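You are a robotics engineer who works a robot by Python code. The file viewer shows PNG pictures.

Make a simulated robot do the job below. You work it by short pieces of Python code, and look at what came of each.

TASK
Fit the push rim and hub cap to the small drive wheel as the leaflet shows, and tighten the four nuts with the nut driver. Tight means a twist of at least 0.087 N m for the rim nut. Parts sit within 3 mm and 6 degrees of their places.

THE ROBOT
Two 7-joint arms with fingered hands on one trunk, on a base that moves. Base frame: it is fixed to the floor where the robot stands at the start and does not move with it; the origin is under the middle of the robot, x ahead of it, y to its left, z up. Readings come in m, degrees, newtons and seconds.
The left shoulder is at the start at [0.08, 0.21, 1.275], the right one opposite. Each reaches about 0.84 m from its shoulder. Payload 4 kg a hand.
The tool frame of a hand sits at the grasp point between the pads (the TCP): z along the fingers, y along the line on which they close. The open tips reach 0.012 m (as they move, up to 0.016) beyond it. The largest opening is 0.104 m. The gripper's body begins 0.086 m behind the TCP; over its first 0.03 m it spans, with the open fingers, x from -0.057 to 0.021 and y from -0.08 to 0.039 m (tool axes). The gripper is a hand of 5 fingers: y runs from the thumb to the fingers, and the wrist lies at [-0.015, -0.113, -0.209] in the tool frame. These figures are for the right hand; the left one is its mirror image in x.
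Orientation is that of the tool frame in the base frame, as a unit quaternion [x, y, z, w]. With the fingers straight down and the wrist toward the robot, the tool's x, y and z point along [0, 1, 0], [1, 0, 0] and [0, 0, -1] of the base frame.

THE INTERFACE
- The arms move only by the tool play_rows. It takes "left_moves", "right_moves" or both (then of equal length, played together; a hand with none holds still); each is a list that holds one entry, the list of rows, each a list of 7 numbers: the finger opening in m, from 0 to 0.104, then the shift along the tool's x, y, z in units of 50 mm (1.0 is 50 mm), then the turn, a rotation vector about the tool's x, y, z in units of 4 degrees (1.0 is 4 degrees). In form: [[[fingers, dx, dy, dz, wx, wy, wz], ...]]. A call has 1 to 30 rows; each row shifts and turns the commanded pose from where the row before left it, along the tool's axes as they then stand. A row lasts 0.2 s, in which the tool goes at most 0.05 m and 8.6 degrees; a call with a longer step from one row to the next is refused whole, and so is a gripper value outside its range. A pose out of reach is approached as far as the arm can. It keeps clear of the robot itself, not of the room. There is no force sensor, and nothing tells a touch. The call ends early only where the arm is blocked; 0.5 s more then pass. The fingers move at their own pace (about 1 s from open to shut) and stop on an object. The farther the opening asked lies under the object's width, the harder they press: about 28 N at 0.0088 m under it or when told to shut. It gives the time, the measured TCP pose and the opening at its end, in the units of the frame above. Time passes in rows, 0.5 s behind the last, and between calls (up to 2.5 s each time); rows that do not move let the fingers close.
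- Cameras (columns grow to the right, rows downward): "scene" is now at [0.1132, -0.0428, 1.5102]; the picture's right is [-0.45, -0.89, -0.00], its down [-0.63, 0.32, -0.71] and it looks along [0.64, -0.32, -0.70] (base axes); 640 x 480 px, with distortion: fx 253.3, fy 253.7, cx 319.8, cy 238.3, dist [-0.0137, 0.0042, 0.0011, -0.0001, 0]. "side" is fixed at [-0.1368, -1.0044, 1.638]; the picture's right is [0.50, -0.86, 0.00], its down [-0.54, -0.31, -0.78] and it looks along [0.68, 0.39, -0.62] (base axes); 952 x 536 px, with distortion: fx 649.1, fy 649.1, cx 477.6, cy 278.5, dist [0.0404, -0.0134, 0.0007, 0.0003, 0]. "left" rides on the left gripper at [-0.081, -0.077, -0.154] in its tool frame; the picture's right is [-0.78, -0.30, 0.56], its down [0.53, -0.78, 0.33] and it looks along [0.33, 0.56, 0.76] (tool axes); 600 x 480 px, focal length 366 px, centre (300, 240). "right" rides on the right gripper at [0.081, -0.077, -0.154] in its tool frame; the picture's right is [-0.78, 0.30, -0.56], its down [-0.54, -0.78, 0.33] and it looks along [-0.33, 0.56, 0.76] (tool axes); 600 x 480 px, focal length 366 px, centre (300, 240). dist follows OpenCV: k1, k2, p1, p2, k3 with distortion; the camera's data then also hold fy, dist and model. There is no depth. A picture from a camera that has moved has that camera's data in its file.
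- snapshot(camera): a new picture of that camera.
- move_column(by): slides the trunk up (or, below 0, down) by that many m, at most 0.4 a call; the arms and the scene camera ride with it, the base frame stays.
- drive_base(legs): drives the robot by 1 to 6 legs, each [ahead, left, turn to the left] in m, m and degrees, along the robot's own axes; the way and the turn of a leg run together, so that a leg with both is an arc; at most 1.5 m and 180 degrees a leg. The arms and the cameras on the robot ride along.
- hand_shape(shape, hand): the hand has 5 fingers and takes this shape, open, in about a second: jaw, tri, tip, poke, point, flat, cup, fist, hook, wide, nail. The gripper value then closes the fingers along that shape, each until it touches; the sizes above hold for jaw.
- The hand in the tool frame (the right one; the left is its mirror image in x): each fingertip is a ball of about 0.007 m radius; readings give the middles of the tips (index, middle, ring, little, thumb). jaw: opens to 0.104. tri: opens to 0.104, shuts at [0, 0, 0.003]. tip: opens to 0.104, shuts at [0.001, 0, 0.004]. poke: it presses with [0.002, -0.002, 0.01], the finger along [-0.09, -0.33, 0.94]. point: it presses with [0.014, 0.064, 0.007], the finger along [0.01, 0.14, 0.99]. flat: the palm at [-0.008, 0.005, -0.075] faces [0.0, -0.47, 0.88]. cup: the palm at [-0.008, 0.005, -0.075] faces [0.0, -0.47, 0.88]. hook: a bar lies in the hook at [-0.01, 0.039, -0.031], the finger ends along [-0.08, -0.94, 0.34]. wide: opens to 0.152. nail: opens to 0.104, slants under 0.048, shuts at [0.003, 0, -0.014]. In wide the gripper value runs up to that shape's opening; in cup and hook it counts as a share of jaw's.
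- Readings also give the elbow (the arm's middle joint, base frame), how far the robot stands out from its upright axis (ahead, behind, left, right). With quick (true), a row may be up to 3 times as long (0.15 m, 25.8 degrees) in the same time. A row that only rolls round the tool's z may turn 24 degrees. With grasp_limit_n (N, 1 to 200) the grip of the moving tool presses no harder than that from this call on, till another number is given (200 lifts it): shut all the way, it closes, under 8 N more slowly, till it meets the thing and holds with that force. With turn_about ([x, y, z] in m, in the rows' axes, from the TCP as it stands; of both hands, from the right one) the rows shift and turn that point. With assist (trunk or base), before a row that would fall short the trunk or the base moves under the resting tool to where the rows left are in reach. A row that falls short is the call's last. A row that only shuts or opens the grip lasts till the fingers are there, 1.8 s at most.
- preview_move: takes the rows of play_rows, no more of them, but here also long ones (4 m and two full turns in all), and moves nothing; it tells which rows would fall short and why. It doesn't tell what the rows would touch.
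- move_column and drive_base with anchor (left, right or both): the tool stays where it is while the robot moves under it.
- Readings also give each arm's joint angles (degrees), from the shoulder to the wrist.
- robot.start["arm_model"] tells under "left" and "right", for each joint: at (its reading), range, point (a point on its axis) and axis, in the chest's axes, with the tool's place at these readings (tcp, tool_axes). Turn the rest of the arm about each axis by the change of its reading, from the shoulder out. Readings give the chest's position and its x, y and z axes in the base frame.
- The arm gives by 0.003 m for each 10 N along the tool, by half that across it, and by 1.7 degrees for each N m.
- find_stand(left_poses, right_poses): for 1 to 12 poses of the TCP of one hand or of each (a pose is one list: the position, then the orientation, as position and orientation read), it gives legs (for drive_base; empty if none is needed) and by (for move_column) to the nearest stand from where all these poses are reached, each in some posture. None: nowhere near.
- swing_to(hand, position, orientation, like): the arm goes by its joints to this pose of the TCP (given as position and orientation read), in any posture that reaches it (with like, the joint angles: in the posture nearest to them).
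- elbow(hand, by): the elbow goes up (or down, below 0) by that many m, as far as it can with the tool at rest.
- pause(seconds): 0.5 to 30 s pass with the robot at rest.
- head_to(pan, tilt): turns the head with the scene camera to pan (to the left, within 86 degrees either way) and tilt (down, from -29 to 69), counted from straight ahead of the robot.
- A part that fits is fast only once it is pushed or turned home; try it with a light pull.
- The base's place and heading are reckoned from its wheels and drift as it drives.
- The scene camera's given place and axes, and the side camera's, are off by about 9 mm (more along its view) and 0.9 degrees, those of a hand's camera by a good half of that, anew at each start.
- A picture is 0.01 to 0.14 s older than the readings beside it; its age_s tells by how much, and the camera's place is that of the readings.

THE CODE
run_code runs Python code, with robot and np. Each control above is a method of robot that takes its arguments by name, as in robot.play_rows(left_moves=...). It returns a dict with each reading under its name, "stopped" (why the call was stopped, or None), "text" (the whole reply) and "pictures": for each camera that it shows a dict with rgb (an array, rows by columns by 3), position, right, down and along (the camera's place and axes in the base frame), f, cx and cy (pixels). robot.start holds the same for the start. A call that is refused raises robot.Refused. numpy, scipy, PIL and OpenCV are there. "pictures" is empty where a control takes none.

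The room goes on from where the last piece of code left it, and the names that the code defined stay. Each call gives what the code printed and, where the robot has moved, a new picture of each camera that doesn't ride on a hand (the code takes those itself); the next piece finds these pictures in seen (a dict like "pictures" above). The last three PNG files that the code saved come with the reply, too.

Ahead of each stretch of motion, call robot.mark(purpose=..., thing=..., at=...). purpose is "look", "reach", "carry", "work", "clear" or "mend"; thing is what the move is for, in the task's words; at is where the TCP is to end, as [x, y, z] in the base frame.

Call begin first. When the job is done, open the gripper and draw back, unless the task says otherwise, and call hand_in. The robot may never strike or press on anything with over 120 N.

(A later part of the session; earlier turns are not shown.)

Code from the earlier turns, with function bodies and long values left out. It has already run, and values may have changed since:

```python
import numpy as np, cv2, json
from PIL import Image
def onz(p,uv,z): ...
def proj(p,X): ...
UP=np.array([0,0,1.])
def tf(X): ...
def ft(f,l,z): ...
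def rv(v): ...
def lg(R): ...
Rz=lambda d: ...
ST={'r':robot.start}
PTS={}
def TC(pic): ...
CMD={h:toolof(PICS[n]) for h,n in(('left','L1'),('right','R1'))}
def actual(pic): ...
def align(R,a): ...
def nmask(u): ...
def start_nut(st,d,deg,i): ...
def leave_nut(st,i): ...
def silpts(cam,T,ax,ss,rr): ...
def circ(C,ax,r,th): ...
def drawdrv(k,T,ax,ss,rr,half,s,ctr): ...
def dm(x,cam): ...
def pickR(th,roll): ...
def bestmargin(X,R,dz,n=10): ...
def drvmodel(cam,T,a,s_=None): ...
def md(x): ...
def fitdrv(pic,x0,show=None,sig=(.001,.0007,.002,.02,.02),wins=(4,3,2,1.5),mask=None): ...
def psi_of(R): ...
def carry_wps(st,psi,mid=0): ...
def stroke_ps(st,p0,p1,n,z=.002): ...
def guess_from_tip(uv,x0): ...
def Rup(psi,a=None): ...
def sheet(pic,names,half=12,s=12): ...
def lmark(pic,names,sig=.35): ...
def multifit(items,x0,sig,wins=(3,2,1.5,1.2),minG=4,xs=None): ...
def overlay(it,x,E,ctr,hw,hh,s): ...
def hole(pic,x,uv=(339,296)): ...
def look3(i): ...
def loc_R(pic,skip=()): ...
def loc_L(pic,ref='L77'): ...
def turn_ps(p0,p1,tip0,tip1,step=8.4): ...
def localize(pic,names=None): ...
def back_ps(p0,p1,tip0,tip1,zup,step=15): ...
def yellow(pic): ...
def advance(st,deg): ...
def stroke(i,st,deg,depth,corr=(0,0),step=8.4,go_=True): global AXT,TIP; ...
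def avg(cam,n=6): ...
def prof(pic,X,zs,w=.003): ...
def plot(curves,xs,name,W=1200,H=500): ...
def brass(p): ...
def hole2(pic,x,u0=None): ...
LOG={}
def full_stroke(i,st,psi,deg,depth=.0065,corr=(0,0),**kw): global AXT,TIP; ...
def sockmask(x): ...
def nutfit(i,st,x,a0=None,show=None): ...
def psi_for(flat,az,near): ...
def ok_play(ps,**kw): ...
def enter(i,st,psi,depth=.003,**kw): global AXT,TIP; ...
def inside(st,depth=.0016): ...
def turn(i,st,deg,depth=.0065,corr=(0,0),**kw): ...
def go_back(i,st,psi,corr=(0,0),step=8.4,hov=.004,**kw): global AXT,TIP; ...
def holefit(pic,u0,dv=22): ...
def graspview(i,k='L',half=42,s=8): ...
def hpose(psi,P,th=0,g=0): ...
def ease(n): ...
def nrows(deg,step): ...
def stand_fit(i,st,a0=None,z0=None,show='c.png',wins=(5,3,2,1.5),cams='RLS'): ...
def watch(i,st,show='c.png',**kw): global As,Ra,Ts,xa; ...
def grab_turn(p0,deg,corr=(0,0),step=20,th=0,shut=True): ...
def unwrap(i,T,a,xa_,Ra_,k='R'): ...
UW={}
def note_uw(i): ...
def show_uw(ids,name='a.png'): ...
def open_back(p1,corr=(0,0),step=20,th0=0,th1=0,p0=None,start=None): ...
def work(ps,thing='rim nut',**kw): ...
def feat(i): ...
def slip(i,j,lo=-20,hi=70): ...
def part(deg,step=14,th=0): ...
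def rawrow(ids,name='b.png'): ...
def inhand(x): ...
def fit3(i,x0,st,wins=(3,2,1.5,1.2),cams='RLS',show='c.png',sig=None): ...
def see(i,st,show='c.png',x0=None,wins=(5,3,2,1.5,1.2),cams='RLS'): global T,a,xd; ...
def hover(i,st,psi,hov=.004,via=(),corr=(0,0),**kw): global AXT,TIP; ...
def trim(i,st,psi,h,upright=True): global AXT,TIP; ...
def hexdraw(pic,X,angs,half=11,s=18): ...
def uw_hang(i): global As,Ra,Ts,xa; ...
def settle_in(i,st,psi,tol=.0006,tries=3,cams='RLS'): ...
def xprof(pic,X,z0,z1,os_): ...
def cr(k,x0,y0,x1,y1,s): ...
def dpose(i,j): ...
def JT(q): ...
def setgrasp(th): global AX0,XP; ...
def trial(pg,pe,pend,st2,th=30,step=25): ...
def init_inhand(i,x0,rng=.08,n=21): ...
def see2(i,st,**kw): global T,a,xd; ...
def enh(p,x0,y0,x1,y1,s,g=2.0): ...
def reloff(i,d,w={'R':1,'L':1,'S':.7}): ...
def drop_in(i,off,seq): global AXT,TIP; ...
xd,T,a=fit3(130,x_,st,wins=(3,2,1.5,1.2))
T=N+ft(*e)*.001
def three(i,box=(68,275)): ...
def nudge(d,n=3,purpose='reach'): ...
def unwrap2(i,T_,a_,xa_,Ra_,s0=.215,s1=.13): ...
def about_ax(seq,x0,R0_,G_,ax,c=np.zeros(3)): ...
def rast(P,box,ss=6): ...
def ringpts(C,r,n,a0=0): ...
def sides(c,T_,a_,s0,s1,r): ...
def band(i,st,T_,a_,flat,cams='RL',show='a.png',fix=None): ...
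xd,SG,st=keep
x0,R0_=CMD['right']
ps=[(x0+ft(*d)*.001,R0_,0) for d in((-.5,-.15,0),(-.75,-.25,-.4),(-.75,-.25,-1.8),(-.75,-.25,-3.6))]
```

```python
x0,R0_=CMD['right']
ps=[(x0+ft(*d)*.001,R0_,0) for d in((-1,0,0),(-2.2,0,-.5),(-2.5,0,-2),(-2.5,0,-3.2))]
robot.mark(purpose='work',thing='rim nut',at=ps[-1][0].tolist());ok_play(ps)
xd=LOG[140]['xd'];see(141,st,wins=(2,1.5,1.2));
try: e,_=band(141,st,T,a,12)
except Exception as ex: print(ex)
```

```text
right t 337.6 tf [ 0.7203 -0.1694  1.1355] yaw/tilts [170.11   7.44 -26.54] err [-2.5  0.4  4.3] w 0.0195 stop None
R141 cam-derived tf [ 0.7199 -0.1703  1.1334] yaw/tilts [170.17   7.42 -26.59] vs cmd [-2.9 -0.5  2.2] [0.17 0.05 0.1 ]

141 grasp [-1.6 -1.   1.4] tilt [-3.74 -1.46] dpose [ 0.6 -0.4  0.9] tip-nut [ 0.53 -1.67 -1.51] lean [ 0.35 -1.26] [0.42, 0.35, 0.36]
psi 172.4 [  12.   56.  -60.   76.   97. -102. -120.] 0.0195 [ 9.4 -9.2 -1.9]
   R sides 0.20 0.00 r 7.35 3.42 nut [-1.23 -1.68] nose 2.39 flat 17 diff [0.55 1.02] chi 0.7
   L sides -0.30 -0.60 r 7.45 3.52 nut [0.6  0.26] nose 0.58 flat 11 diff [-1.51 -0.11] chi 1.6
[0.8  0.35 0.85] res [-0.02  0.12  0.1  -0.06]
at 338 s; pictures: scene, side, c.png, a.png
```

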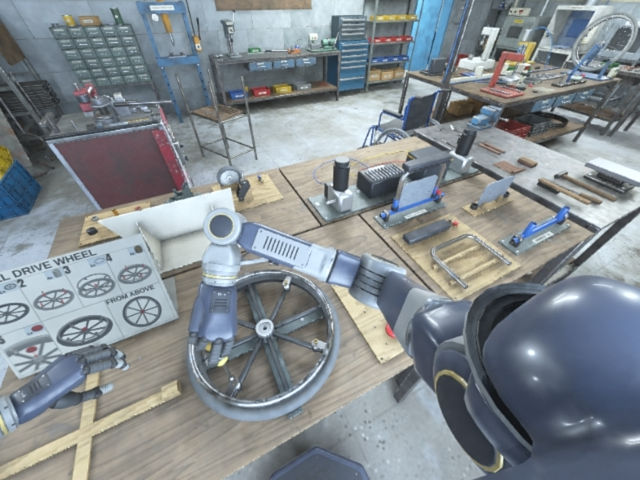

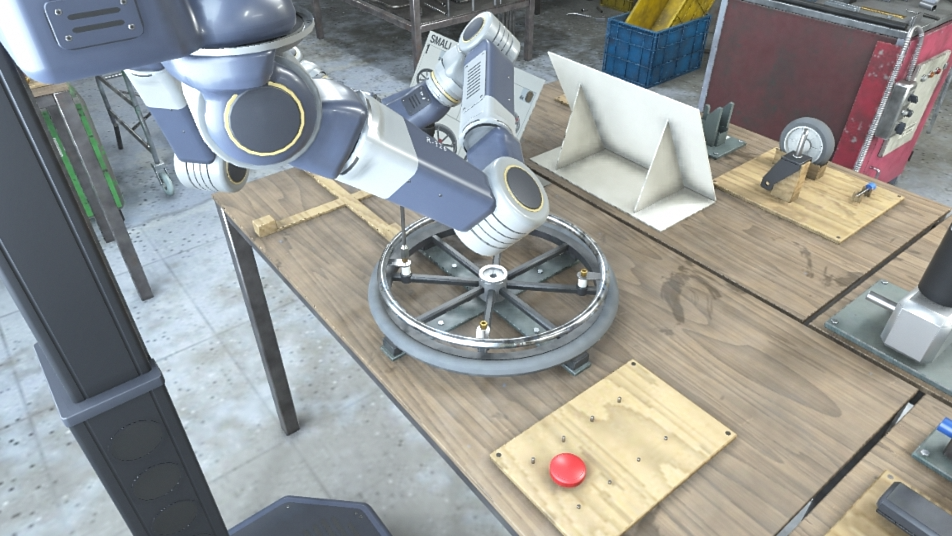

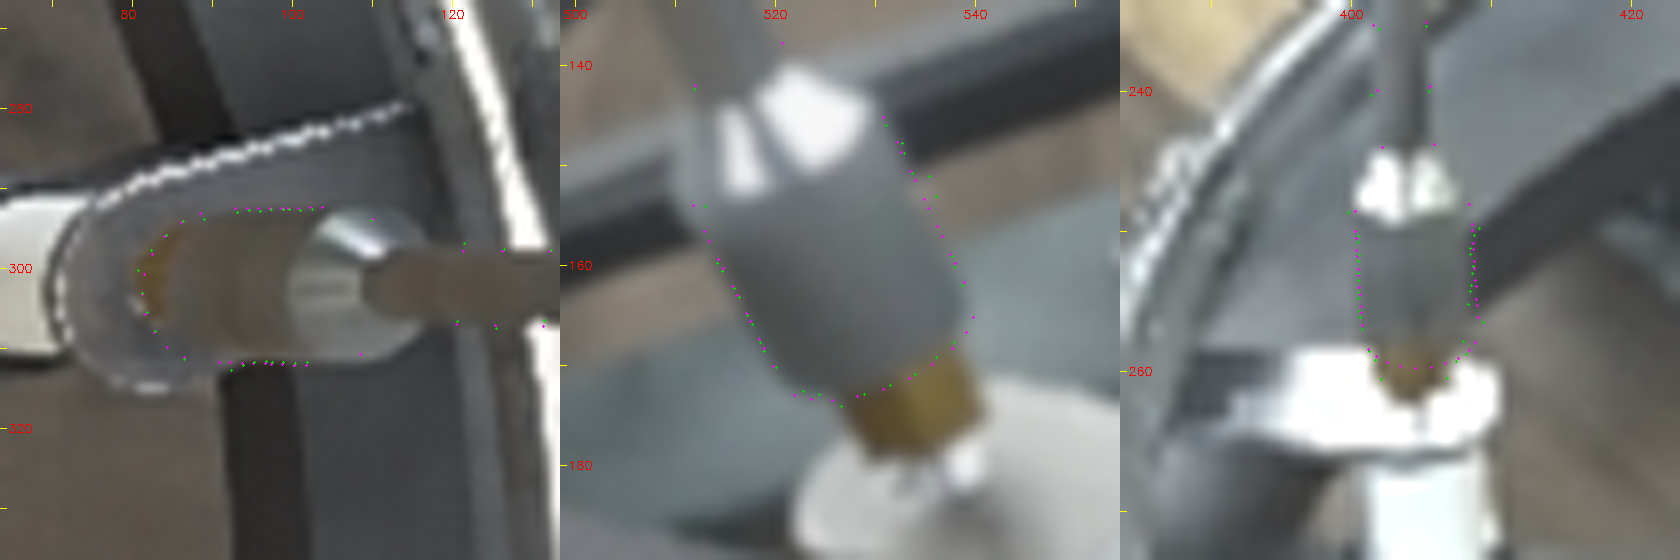

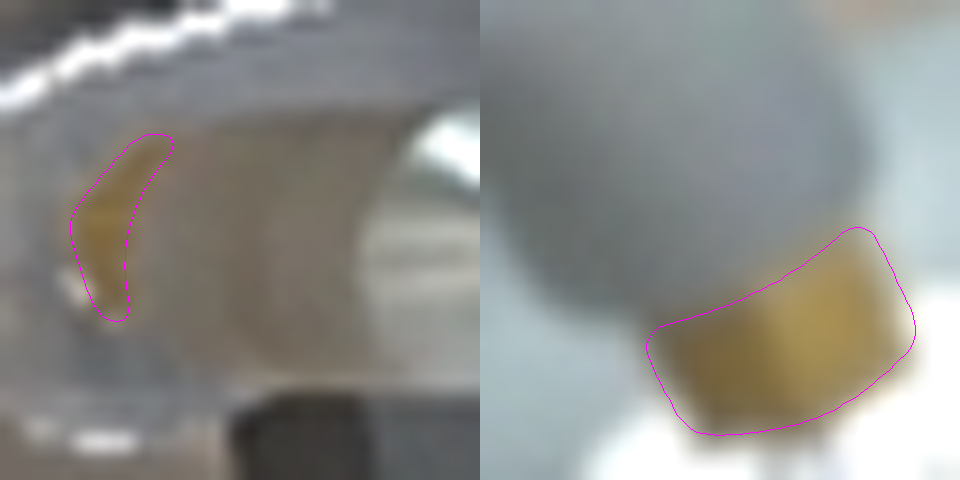

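```python
x0,R0_=CMD['right'];TIP,AXT=inhand(xd);G_=TIP-AXT*SG;P0=x0+R0_@G_
Ra_=actual('R141')[1];lean=tf(a)[:2];c_=ft(-lean[0],-lean[1],0)*SG
ps=[];n=11
for k in ease(n):
    R=Rz(-75*k)@R0_;ps.append((P0+c_*min(1,k*2)+[0,0,.001*min(1,k*4)]-R@G_,R,0))
robot.mark(purpose='work',thing='rim nut',at=ps[-1][0].tolist());ok_play(ps)
see2(142,st)
try: e,_=band(142,st,T,a,12)
except Exception as ex: print(ex)
```

```text
right t 340.1 tf [ 0.719  -0.1644  1.1349] yaw/tilts [ 95.39   7.49 -26.36] err [-2.1 -1.   2.7] w 0.0202 stop None
R142 cam-derived tf [ 0.7184 -0.1652  1.1341] yaw/tilts [ 95.36   7.55 -26.37] vs cmd [-2.7 -1.7  1.9] [-0.05  0.06  0.26]
n++ [-1.  -0.2] bolt1 [-3.9  1.5] 
R142 loc [0.7 0.1 0.6] [ 0.01 -0.03 -0.01] cost 6.1 2
init 72.3 [-2.5 -1. ]
142 grasp [ 0.  -0.8  0.2] tilt [-3.05 -0.98] dpose [-0.4 -0.2  0.1] tip-nut [-0.18  0.47  0.43] lean [-0.26 -0.86] [0.32, 0.47, 0.39]
psi 97.6 [ 26.  32. -69. 116.  40. -77. -44.] 0.0202 [ 8.2 -9.2 -0.4]
   R sides 0.30 0.40 r 7.25 3.72 nut [ 0.06 -0.34] nose -0.44 flat -11 diff [0.46 0.29] chi 2.4
   L sides 0.30 -0.20 r 7.85 3.52 nut [0.2  0.69] nose -0.19 flat 12 diff [ 0.01 -0.68] chi 0.9
[-0.05 -0.15  0.64] res [-0.17 -0.17 -0.23 -0.03]
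at 340 s; pictures: scene, side, c.png, a.png
```

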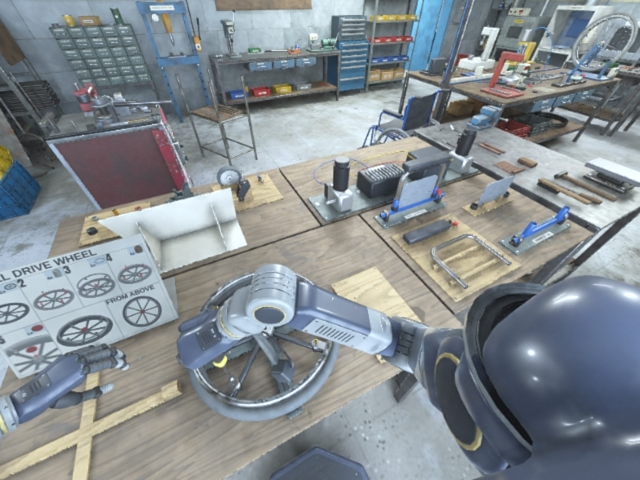

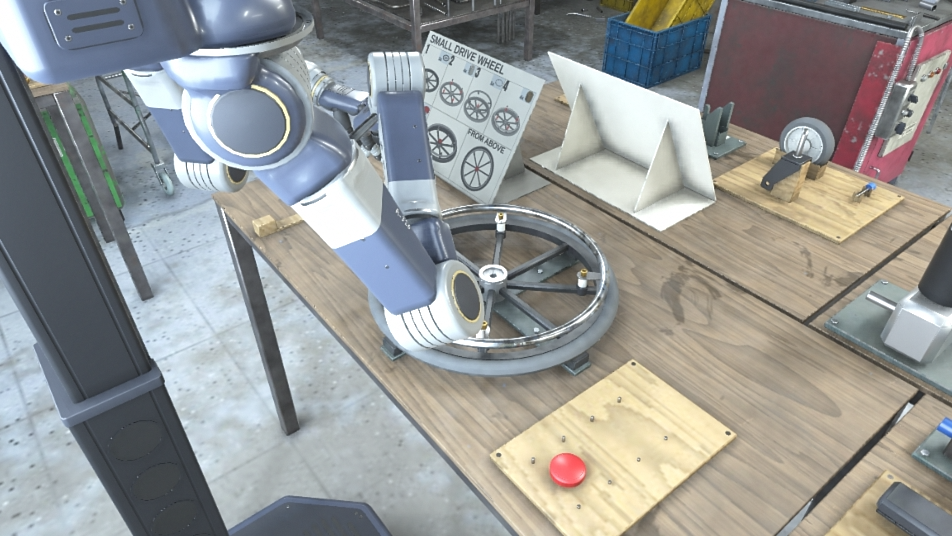

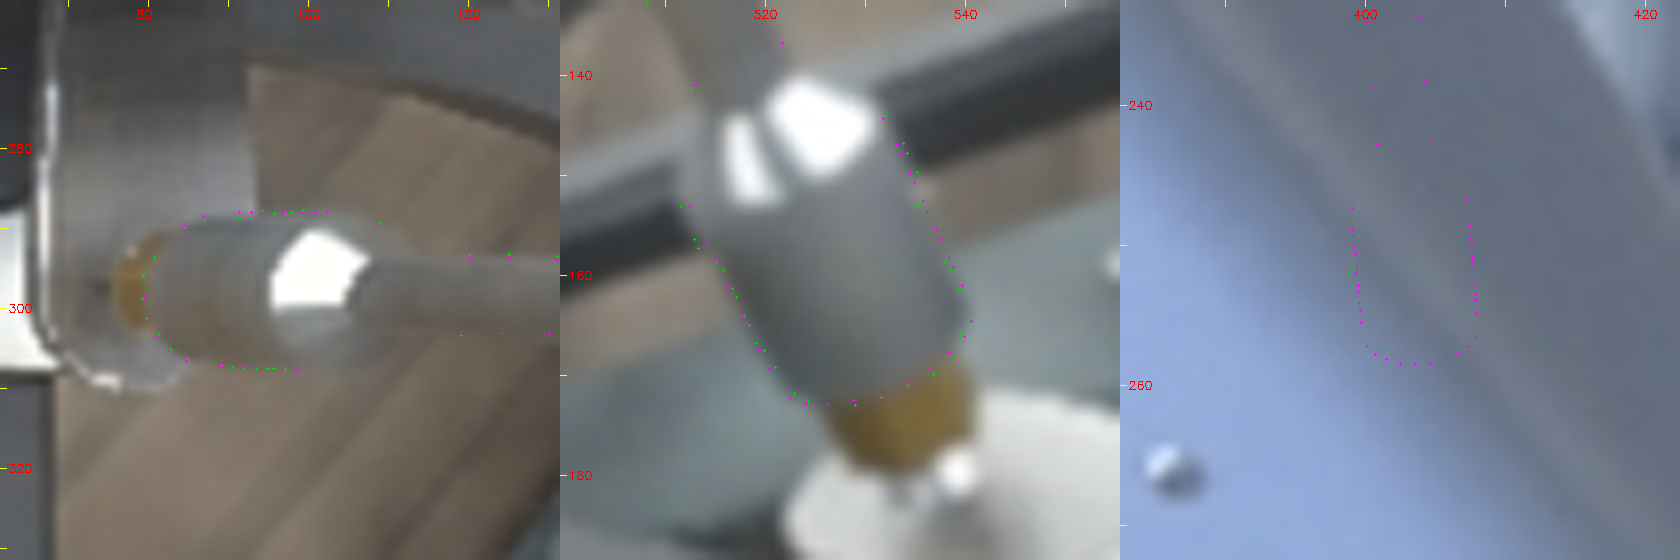

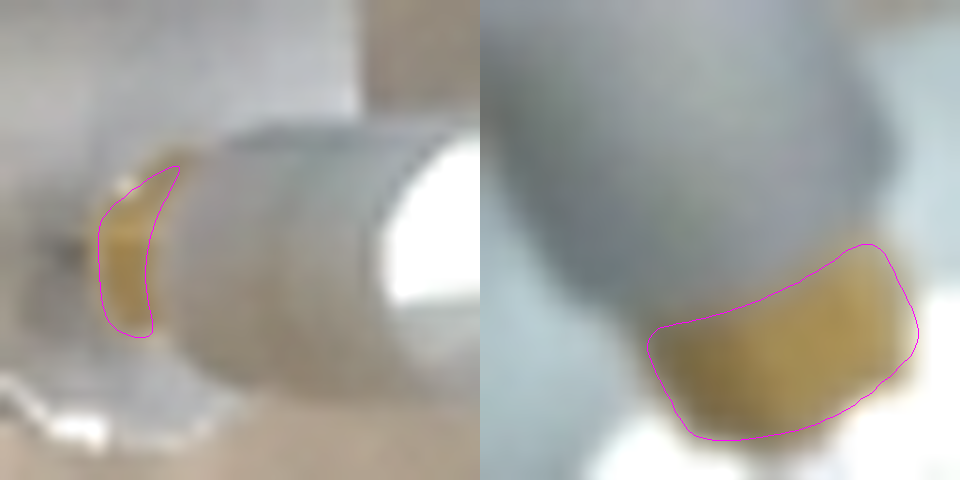

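```python
x0,R0_=CMD['right'];TIP,AXT=inhand(xd);G_=TIP-AXT*SG
seq=[(2.2,0),(3.1,-2),(3.1,-5),(2.8,-8),(2.3,-10.5),(1.8,-13),(1.2,-15),(.4,-17),(-.8,-18)]
ps=about_ax([(z*.001,d) for z,d in seq],x0,R0_,G_,UP)
robot.mark(purpose='work',thing='rim nut',at=ps[-1][0].tolist());ok_play(ps)
see2(143,st)
try: e,_=band(143,st,T,a,-20)
except Exception as ex: print(ex)
```

```text
right t 342.2 tf [ 0.718  -0.1632  1.1359] yaw/tilts [ 77.2    7.48 -26.56] err [-3.4  0.3  4.5] w 0.0202 stop None
R143 cam-derived tf [ 0.7204 -0.1637  1.1341] yaw/tilts [ 77.2    7.59 -26.45] vs cmd [-0.9 -0.3  2.7] [-0.1  -0.    0.11]
n++ [0.3 0.3] hub [ 1.1 -0.2] bolt1 [0.3 0.7] 
R143 loc [-0.7  0.3  0.1] [ 0.01  0.01 -0.  ] cost 1.4 3
init 70.5 [-2.6 -1.4]
143 grasp [ 0.1 -1.3 -0.4] tilt [-2.73 -1.03] dpose [-0.5 -0.1 -0.1] tip-nut [-0.31  0.82  0.23] lean [-0.24 -0.72] [0.4, 0.49, 0.38]
psi 79.4 [ 18.  28. -69. 119.  18. -81. -23.] 0.0202 [ 8.2 -9.2 -0.4]
   R sides 0.40 0.35 r 7.05 3.72 nut [ 0.19 -0.25] nose -0.00 flat -19 diff [ 0.75 -0.21] chi 2.1
   L sides 0.20 -0.10 r 7.85 3.62 nut [0.43 0.57] nose -0.26 flat 11 diff [ 0.08 -0.14] chi 0.8
[0.01 0.3  0.45] res [-0.23 -0.15 -0.28 -0.06]
at 342 s; pictures: scene, side, c.png, a.png
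```

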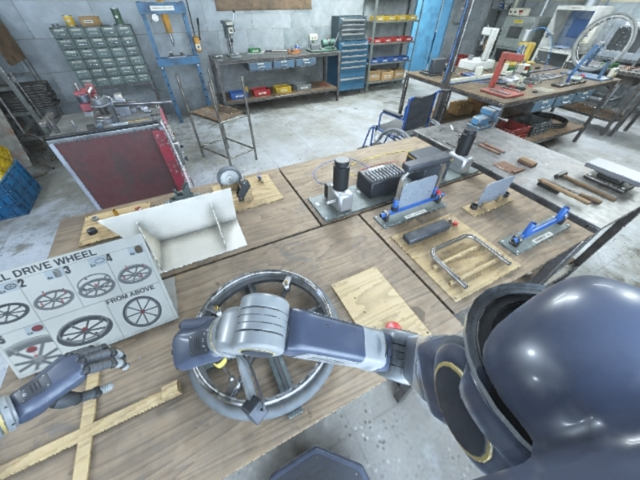

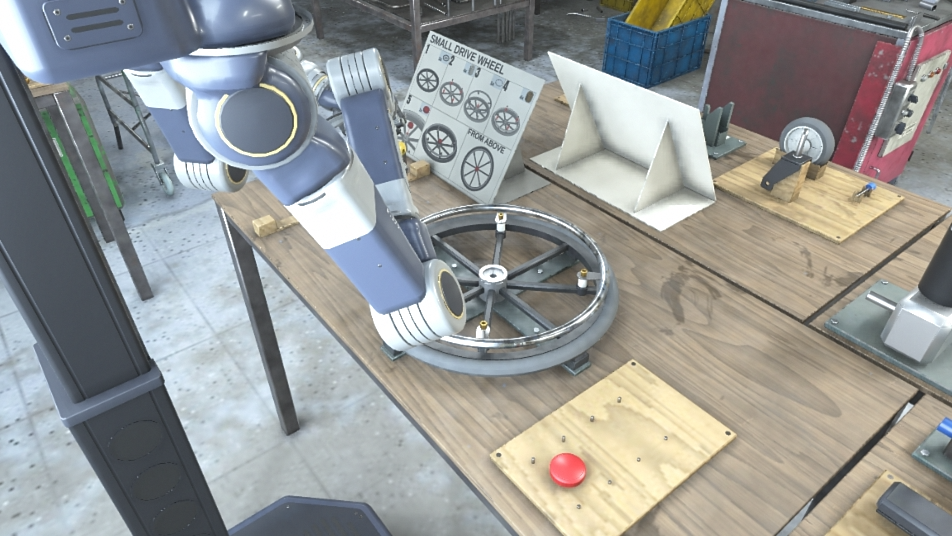

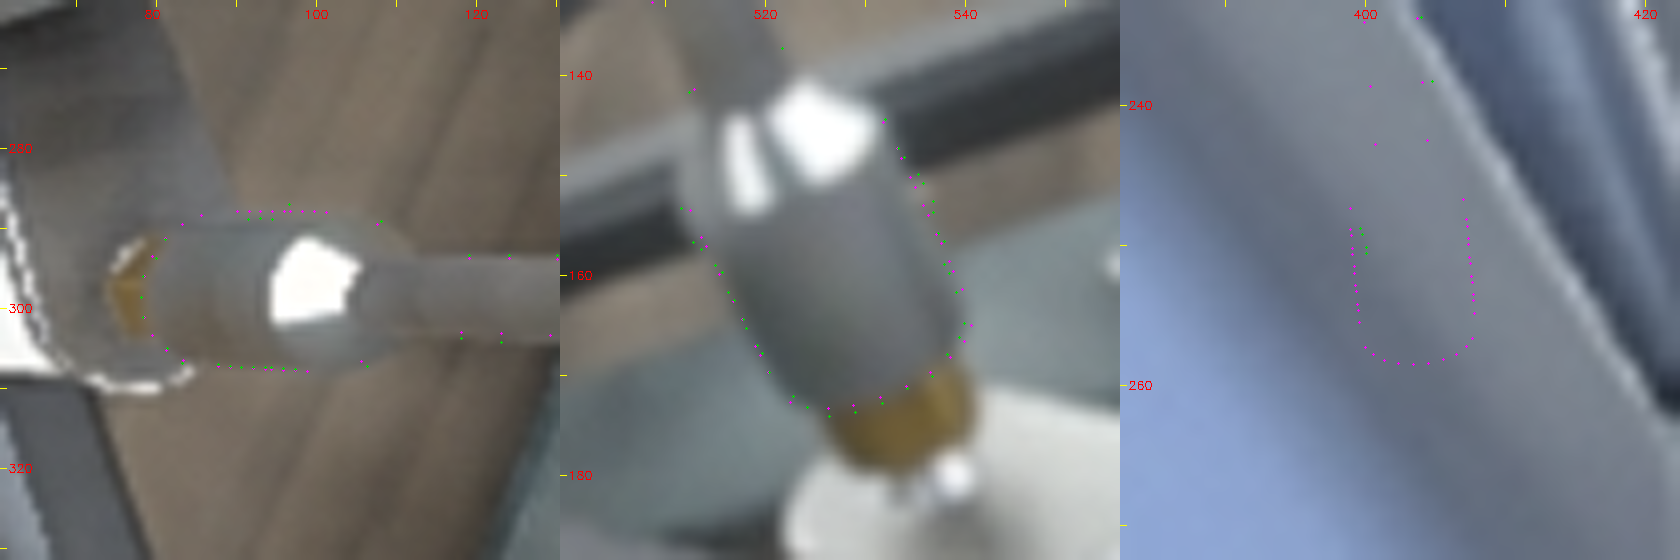

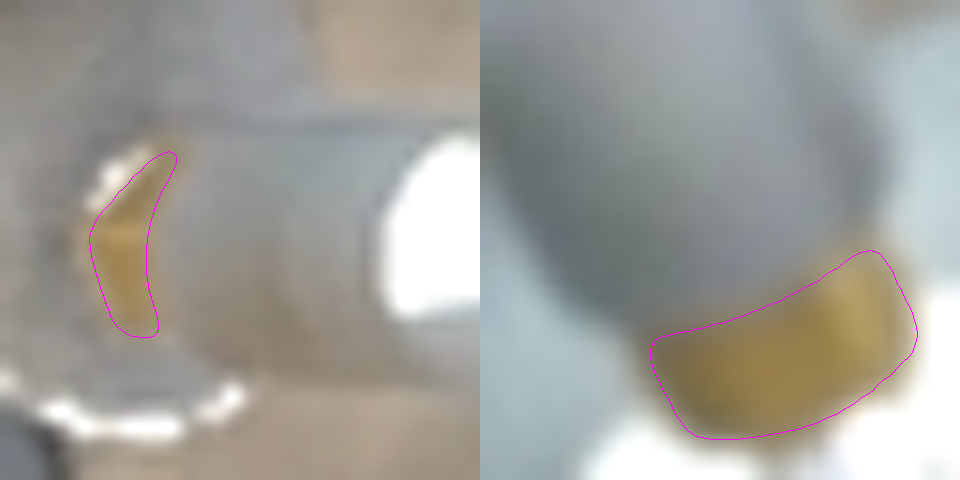

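```python
def hexang(pic,X,half=11,s=22,angs=(None,)):
    c=TC(pic);g=np.arange(-.009,.009,.00004);P=X+g[None,:,None]*ft(1,0,0)-g[:,None,None]*ft(0,1,0)
    u=proj(c,P.reshape(-1,3)).reshape(len(g),len(g),2).astype(np.float32);im=cv2.remap(c['rgb'],u[...,0],u[...,1],cv2.INTER_CUBIC).copy()
    for an in range(0,360,10):
        t=np.radians(an);p=lambda r:(int(225+r*np.cos(t)),int(225-r*np.sin(t)));cv2.line(im,p(200),p(215 if an%30 else 224),(255,0,255),1)
        if an%30==0: cv2.putText(im,str(an),(p(180)[0]-12,p(180)[1]+4),0,.4,(0,255,255),1)
    return im
Image.fromarray(np.hstack([hexang('R127',PTS['n+-']+[0,0,.001]),hexang('R104',PTS['n+-']+[0,0,.001]),hexang('R128',onz(TC('R128'),(78.3,296.1),PTS['n-+'][2]+.001) if False else PTS['n-+']+ft(-.0018,.0005,.001))])).save('a.png')
```

```text
at 342 s; pictures: a.png
```

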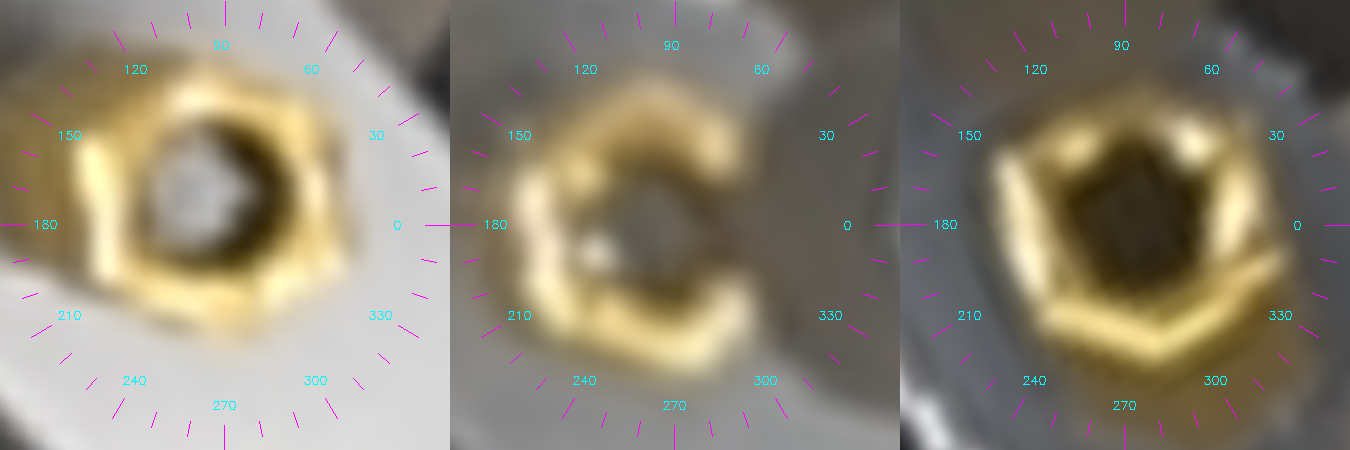

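```python
x0,R0_=CMD['right'];TIP,AXT=inhand(xd);G_=TIP-AXT*SG
seq=[(3,0),(4.0,2),(4.0,6),(3.8,9),(3.2,11),(2.4,12),(1,12.5),(-.6,12.5)]
ps=about_ax([(z*.001,d) for z,d in seq],x0,R0_,G_,UP)
robot.mark(purpose='work',thing='rim nut',at=ps[-1][0].tolist());ok_play(ps)
see2(144,st)
try: e,_=band(144,st,T,a,-20)
except Exception as ex: print(ex)
```

```text
right t 344.2 tf [ 0.7169 -0.1624  1.1351] yaw/tilts [ 89.84   7.21 -26.4 ] err [-4.2  1.   4.3] w 0.0203 stop None
R144 cam-derived tf [ 0.7175 -0.1626  1.1341] yaw/tilts [ 89.7    7.16 -26.41] vs cmd [-3.7  0.8  3.4] [0.34 0.02 0.11]
n++ [-1.2 -1.1] bolt1 [-3.7  1.1] 
R144 loc [ 0.8 -0.6  0.9] [-0.01 -0.03 -0.02] cost 6.8 2
init 55.9 [-4.  -0.6]
144 grasp [-0.4 -1.  -0.5] tilt [-3.75 -0.53] dpose [-0.2  0.  -0.1] tip-nut [2.08 5.14 1.38] lean [-0.94 -1.68] [0.48, 0.39, 0.69]
psi 91.9 [ 24.  30. -70. 118.  33. -77. -37.] 0.0203 [ 8.2 -9.2 -1.1]
   R sides 0.30 0.50 r 7.05 3.72 nut [ 1.2  -0.71] nose 4.92 flat -8 diff [11.06 -2.56] chi 4.7
   L sides -3.00 -3.00 r 7.75 3.52 nut [0.1  0.91] nose -0.95 flat -41 diff [-6.84  4.77] chi 4.0
[4.99 5.75 1.57] res [-0.25 -0.22 -0.32 -0.05]
at 344 s; pictures: scene, side, c.png, a.png
```

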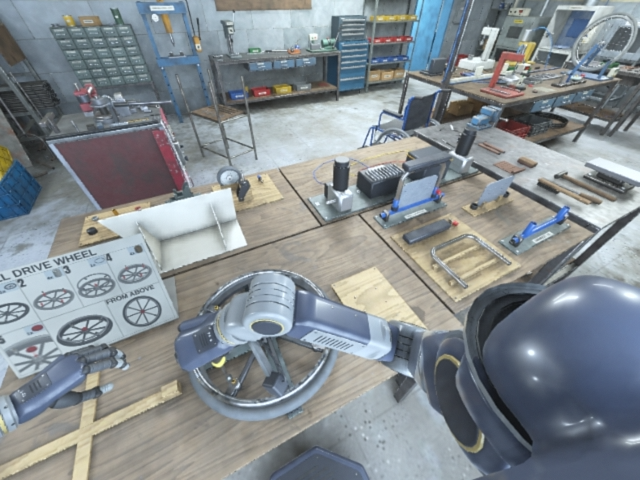

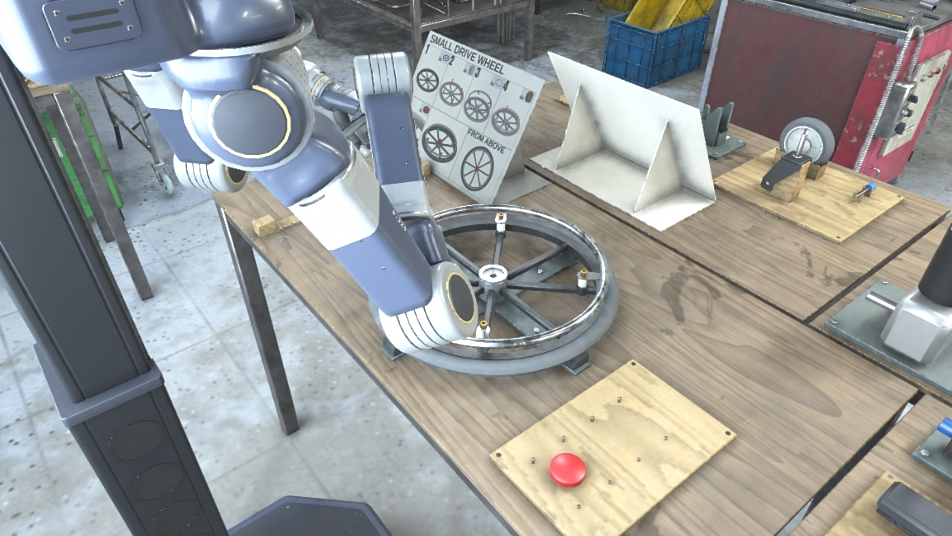

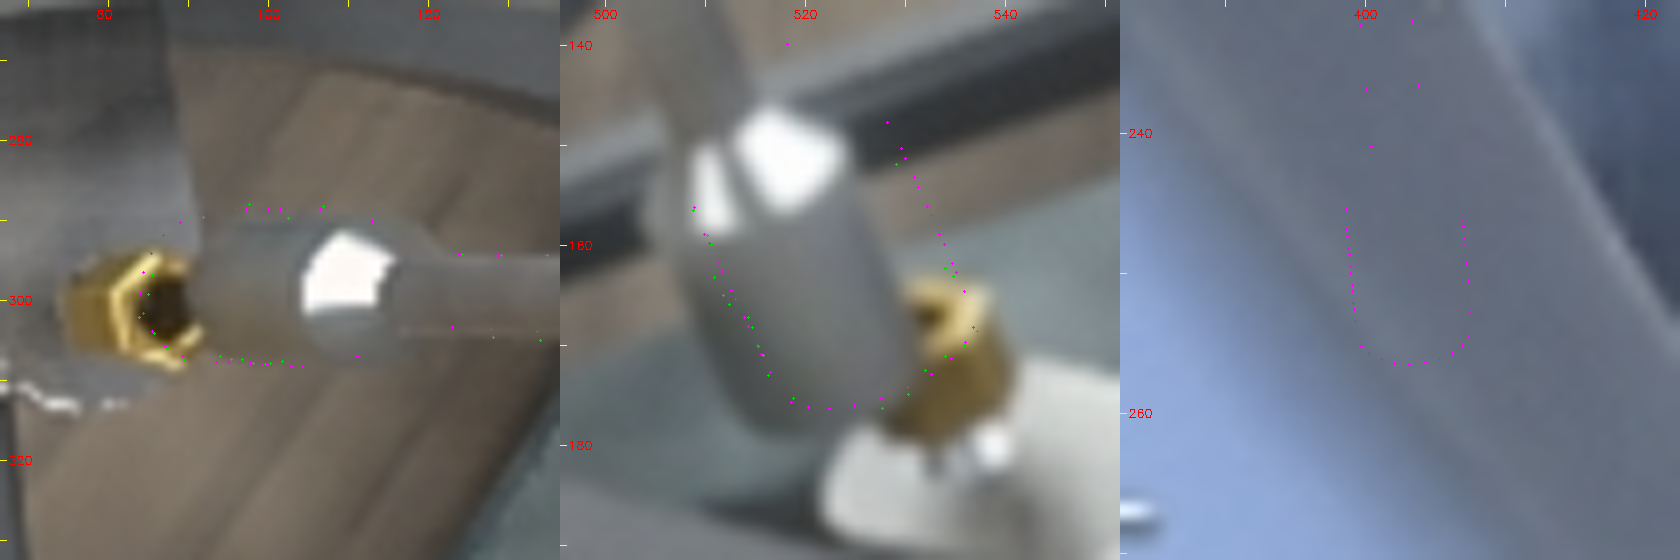

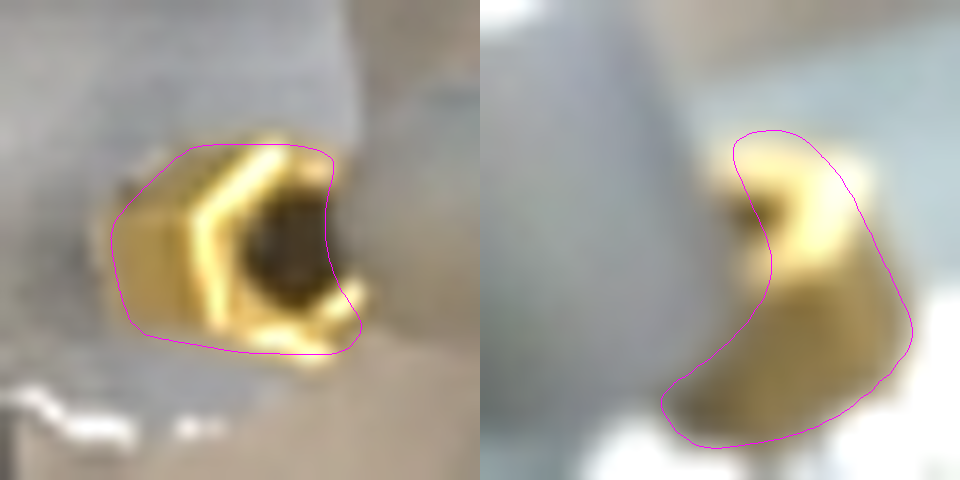

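```python
x0,R0_=CMD['right']
ps=[(x0+ft(*d)*.001,R0_,0) for d in((0,0,4),(-.5,-.6,6.6),(-2.2,-2.5,7),(-4.0,-4.5,7),(-4.6,-5.2,7))]
robot.mark(purpose='mend',thing='rim nut',at=ps[-1][0].tolist());ok_play(ps)
def see3(i,st,cams='RL',rng=.035):
    global xd,T,a
    look3(i);loc_R(f'R{i}',['n'+st[4:]]);loc_L(f'L{i}')
    x_=init_inhand(i,xd,rng,11);xd,T,a=fit3(i,x_,st,wins=(3,2,1.5,1.2),cams=cams)
    print('psi %.1f'%psi_of(actual(f'R{i}')[1]),np.round(ST['r']['right_joint angles']),ST['r']['right_width'],(np.array(ST['r']['right_fingertips'])[[0,1,4],0]*1e3).round(1));LOG[i]=dict(xd=xd.copy(),T=T,a=a,st=st)
def uw2(ks,name='b.png'):
    for k in ks:
        Ra_=actual(f'R{k}')[1];L=LOG[k];im,az=unwrap2(k,L['T'],L['a'],L['T']-Ra_@inhand(L['xd'])[0],Ra_,.215,.16);UW[k]=(im*1.5,az,psi_of(Ra_))
    show_uw(list(ks),name)
see3(145,st)
try: e,_=band(145,st,T,a,-10)
except Exception as ex: print(ex)
uw2([141,142,143,145])
```

```text
right t 345.6 tf [ 0.712  -0.1687  1.1377] yaw/tilts [ 89.59   7.45 -26.1 ] err [-4.5 -0.1 -0.1] w 0.0202 stop None
R145 cam-derived tf [ 0.7127 -0.1698  1.1385] yaw/tilts [ 89.61   7.34 -26.07] vs cmd [-3.8 -1.2  0.7] [ 0.16  0.36 -0.03]
n++ [-0. -0.] bolt1 [-2.8  1.3] 
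R145 loc [ 0.3  0.1 -0. ] [ 0.01 -0.   -0.01] cost 5.1 2
init 63.1 [-5.  -0.1]
145 grasp [-0.7 -0.9  0.7] tilt [-5.   -0.15] dpose [ 0.1  0.1 -0.2] tip-nut [ 0.18 -0.85  3.45] lean [-1.89 -1.8 ] [0.4, 0.41]
psi 91.8 [ 25.  30. -70. 120.  33. -79. -37.] 0.0202 [ 8.2 -9.2 -1.1]
   R sides 1.00 0.40 r 7.05 3.72 nut [-0.08 -0.9 ] nose -0.43 flat -17 diff [1.51 2.91] chi 2.3
   L sides -0.10 -0.25 r 7.65 3.52 nut [0.39 0.49] nose -0.63 flat 12 diff [-2.14 -3.39] chi 1.5
[ 0.88 -2.01  2.73] res [-0.21 -0.19 -0.27 -0.04]
at 346 s; pictures: scene, side, c.png, a.png, b.png
```

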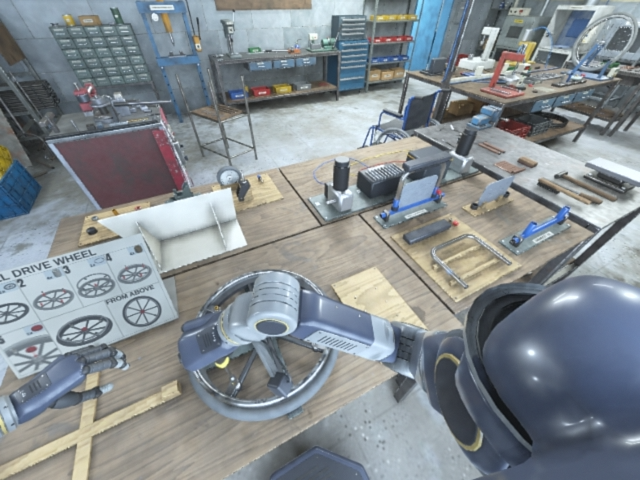

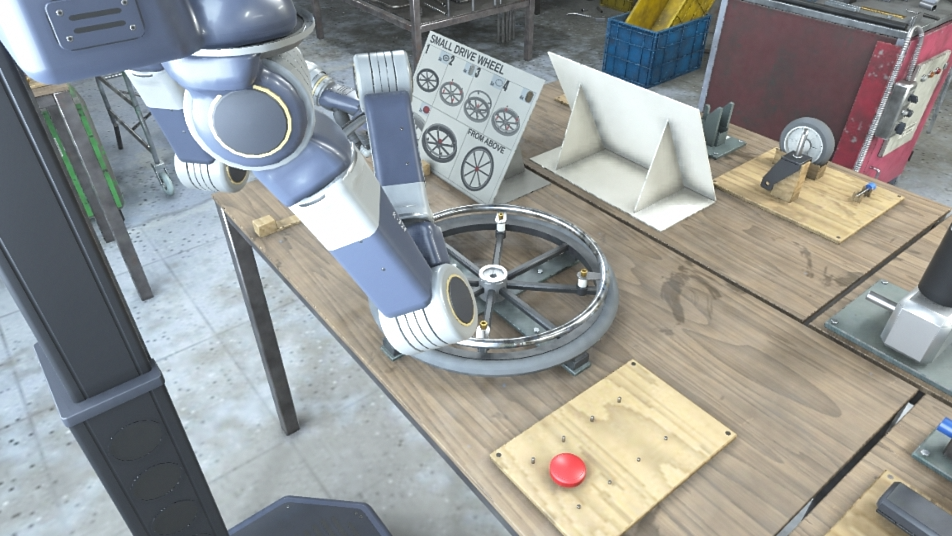

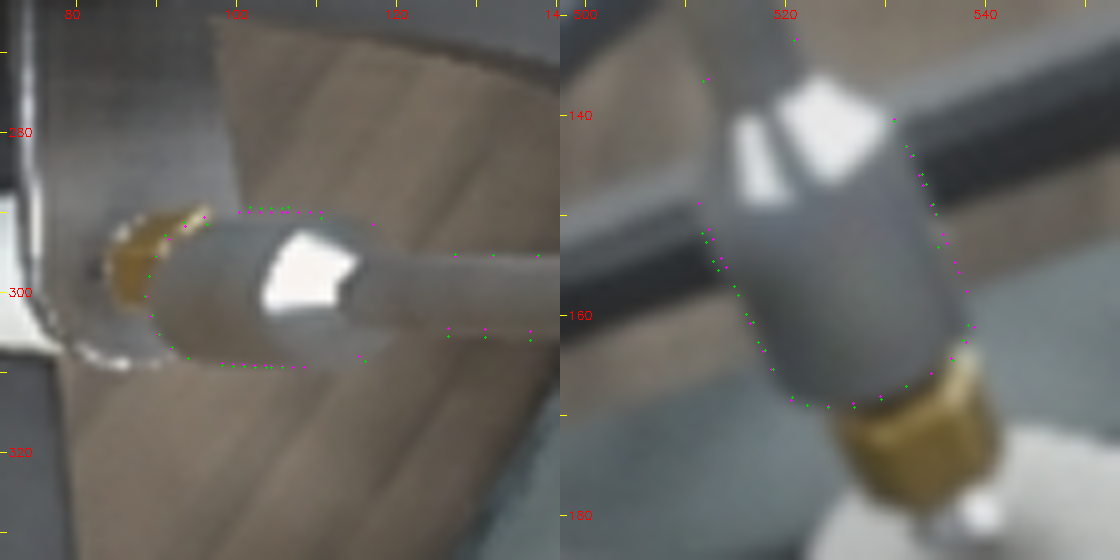

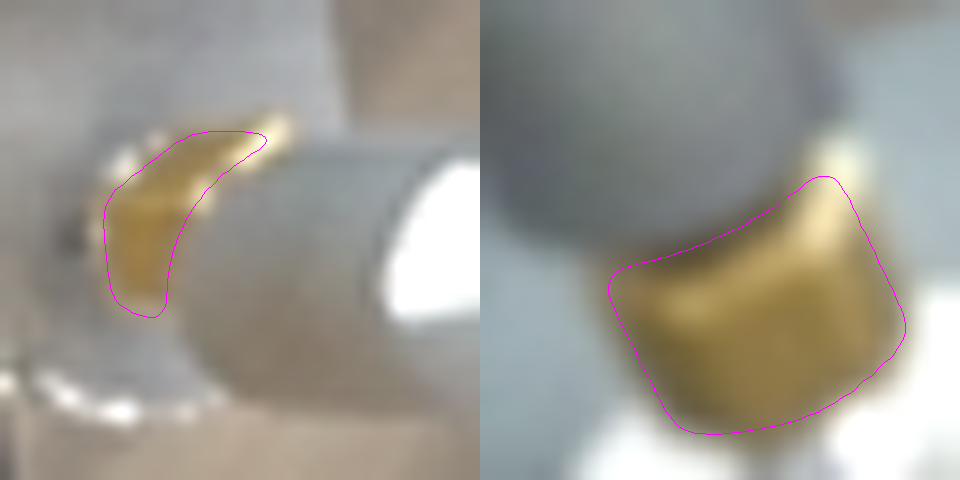

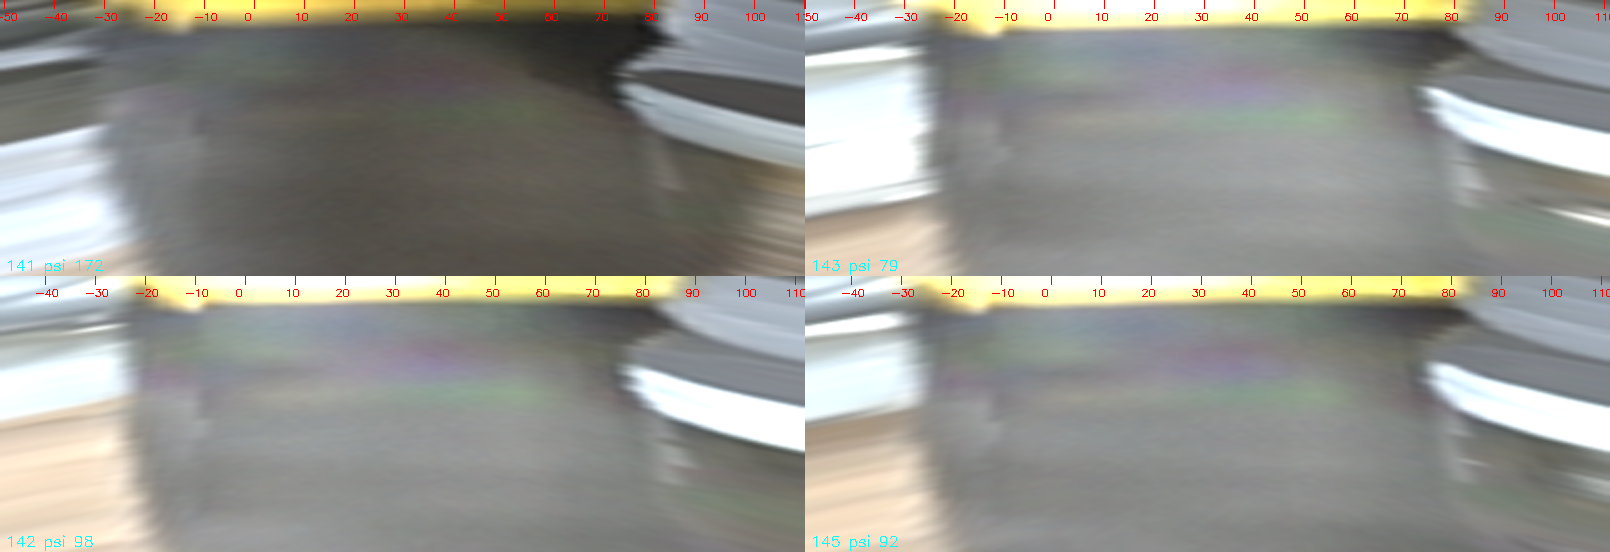

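```python
Image.fromarray(hexang('R144',onz(TC('R144'),(87.3,301),PTS['n-+'][2]+.001))).save('b.png')
def retrim(i,off,z,dpsi=0,n=4,up=1.,purpose='reach'):
    """bring the measured tip (off, mm from the landmark) to height z (mm) over the middle, upright"""
    x0,R0_=CMD['right'];TIP,AXT=inhand(xd);Ra_=actual(f'R{i}')[1];w=lg(align(Ra_,AXT)@Ra_.T)*up;t0=x0+R0_@TIP;d=ft(-off[0],-off[1],z-off[2])*.001
    f=np.cumsum(np.sin(np.pi*(np.arange(n)+.5)/n));f/=f[-1];ps=[]
    for k in f:
        R=Rz(dpsi*k)@rv(w*k)@R0_;ps.append((t0+d*k-R@TIP,R,0))
    robot.mark(purpose=purpose,thing='rim nut',at=ps[-1][0].tolist());return ok_play(ps)
```

```text
at 346 s; pictures: b.png
```

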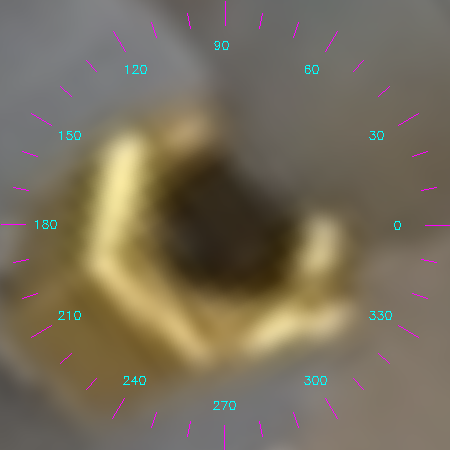

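```python
retrim(145,(.8,-2.0,2.9),2.9,7,5,purpose='mend')
see3(146,st,rng=.02)
try: e,_=band(146,st,T,a,-12.5,fix=1)
except Exception as ex: print(ex)
```

```text
right t 347.0 tf [ 0.7199 -0.1593  1.138 ] yaw/tilts [ 97.06   8.48 -23.92] err [-2.2  1.4 -0. ] w 0.0202 stop None
R146 cam-derived tf [ 0.7198 -0.1609  1.1367] yaw/tilts [ 97.13   8.62 -23.73] vs cmd [-2.2 -0.2 -1.3] [-0.12  0.27  0.16]
n++ [-0.5 -0.8] 
R146 loc [ 0.3 -0.5  0.5] [-0.01 -0.02 -0.01] cost 0.4 1
init 75.2 [-5.  -0.1]
146 grasp [ 0.4 -1.   0.7] tilt [-5.37 -0.06] dpose [-0.2 -0.1 -0.1] tip-nut [1.85 0.78 2.28] lean [-0.55  0.04] [0.4, 0.39]
psi 98.9 [ 22.  36. -67. 114.  43. -80. -42.] 0.0202 [ 8.2 -9.2 -1.1]
   R sides 0.80 0.30 r 7.05 3.62 nut [0.09 0.03] nose -0.97 flat -12 diff [3.03 1.52] chi 2.8
   L sides -0.10 -0.30 r 7.45 3.52 nut [0.44 0.82] nose -0.35 flat -12 diff [-3.96 -1.07] chi 2.9
[ 2.05 -0.02  2.17] res [0.22 0.23 0.3  0.02]
at 347 s; pictures: scene, side, c.png, a.png
```

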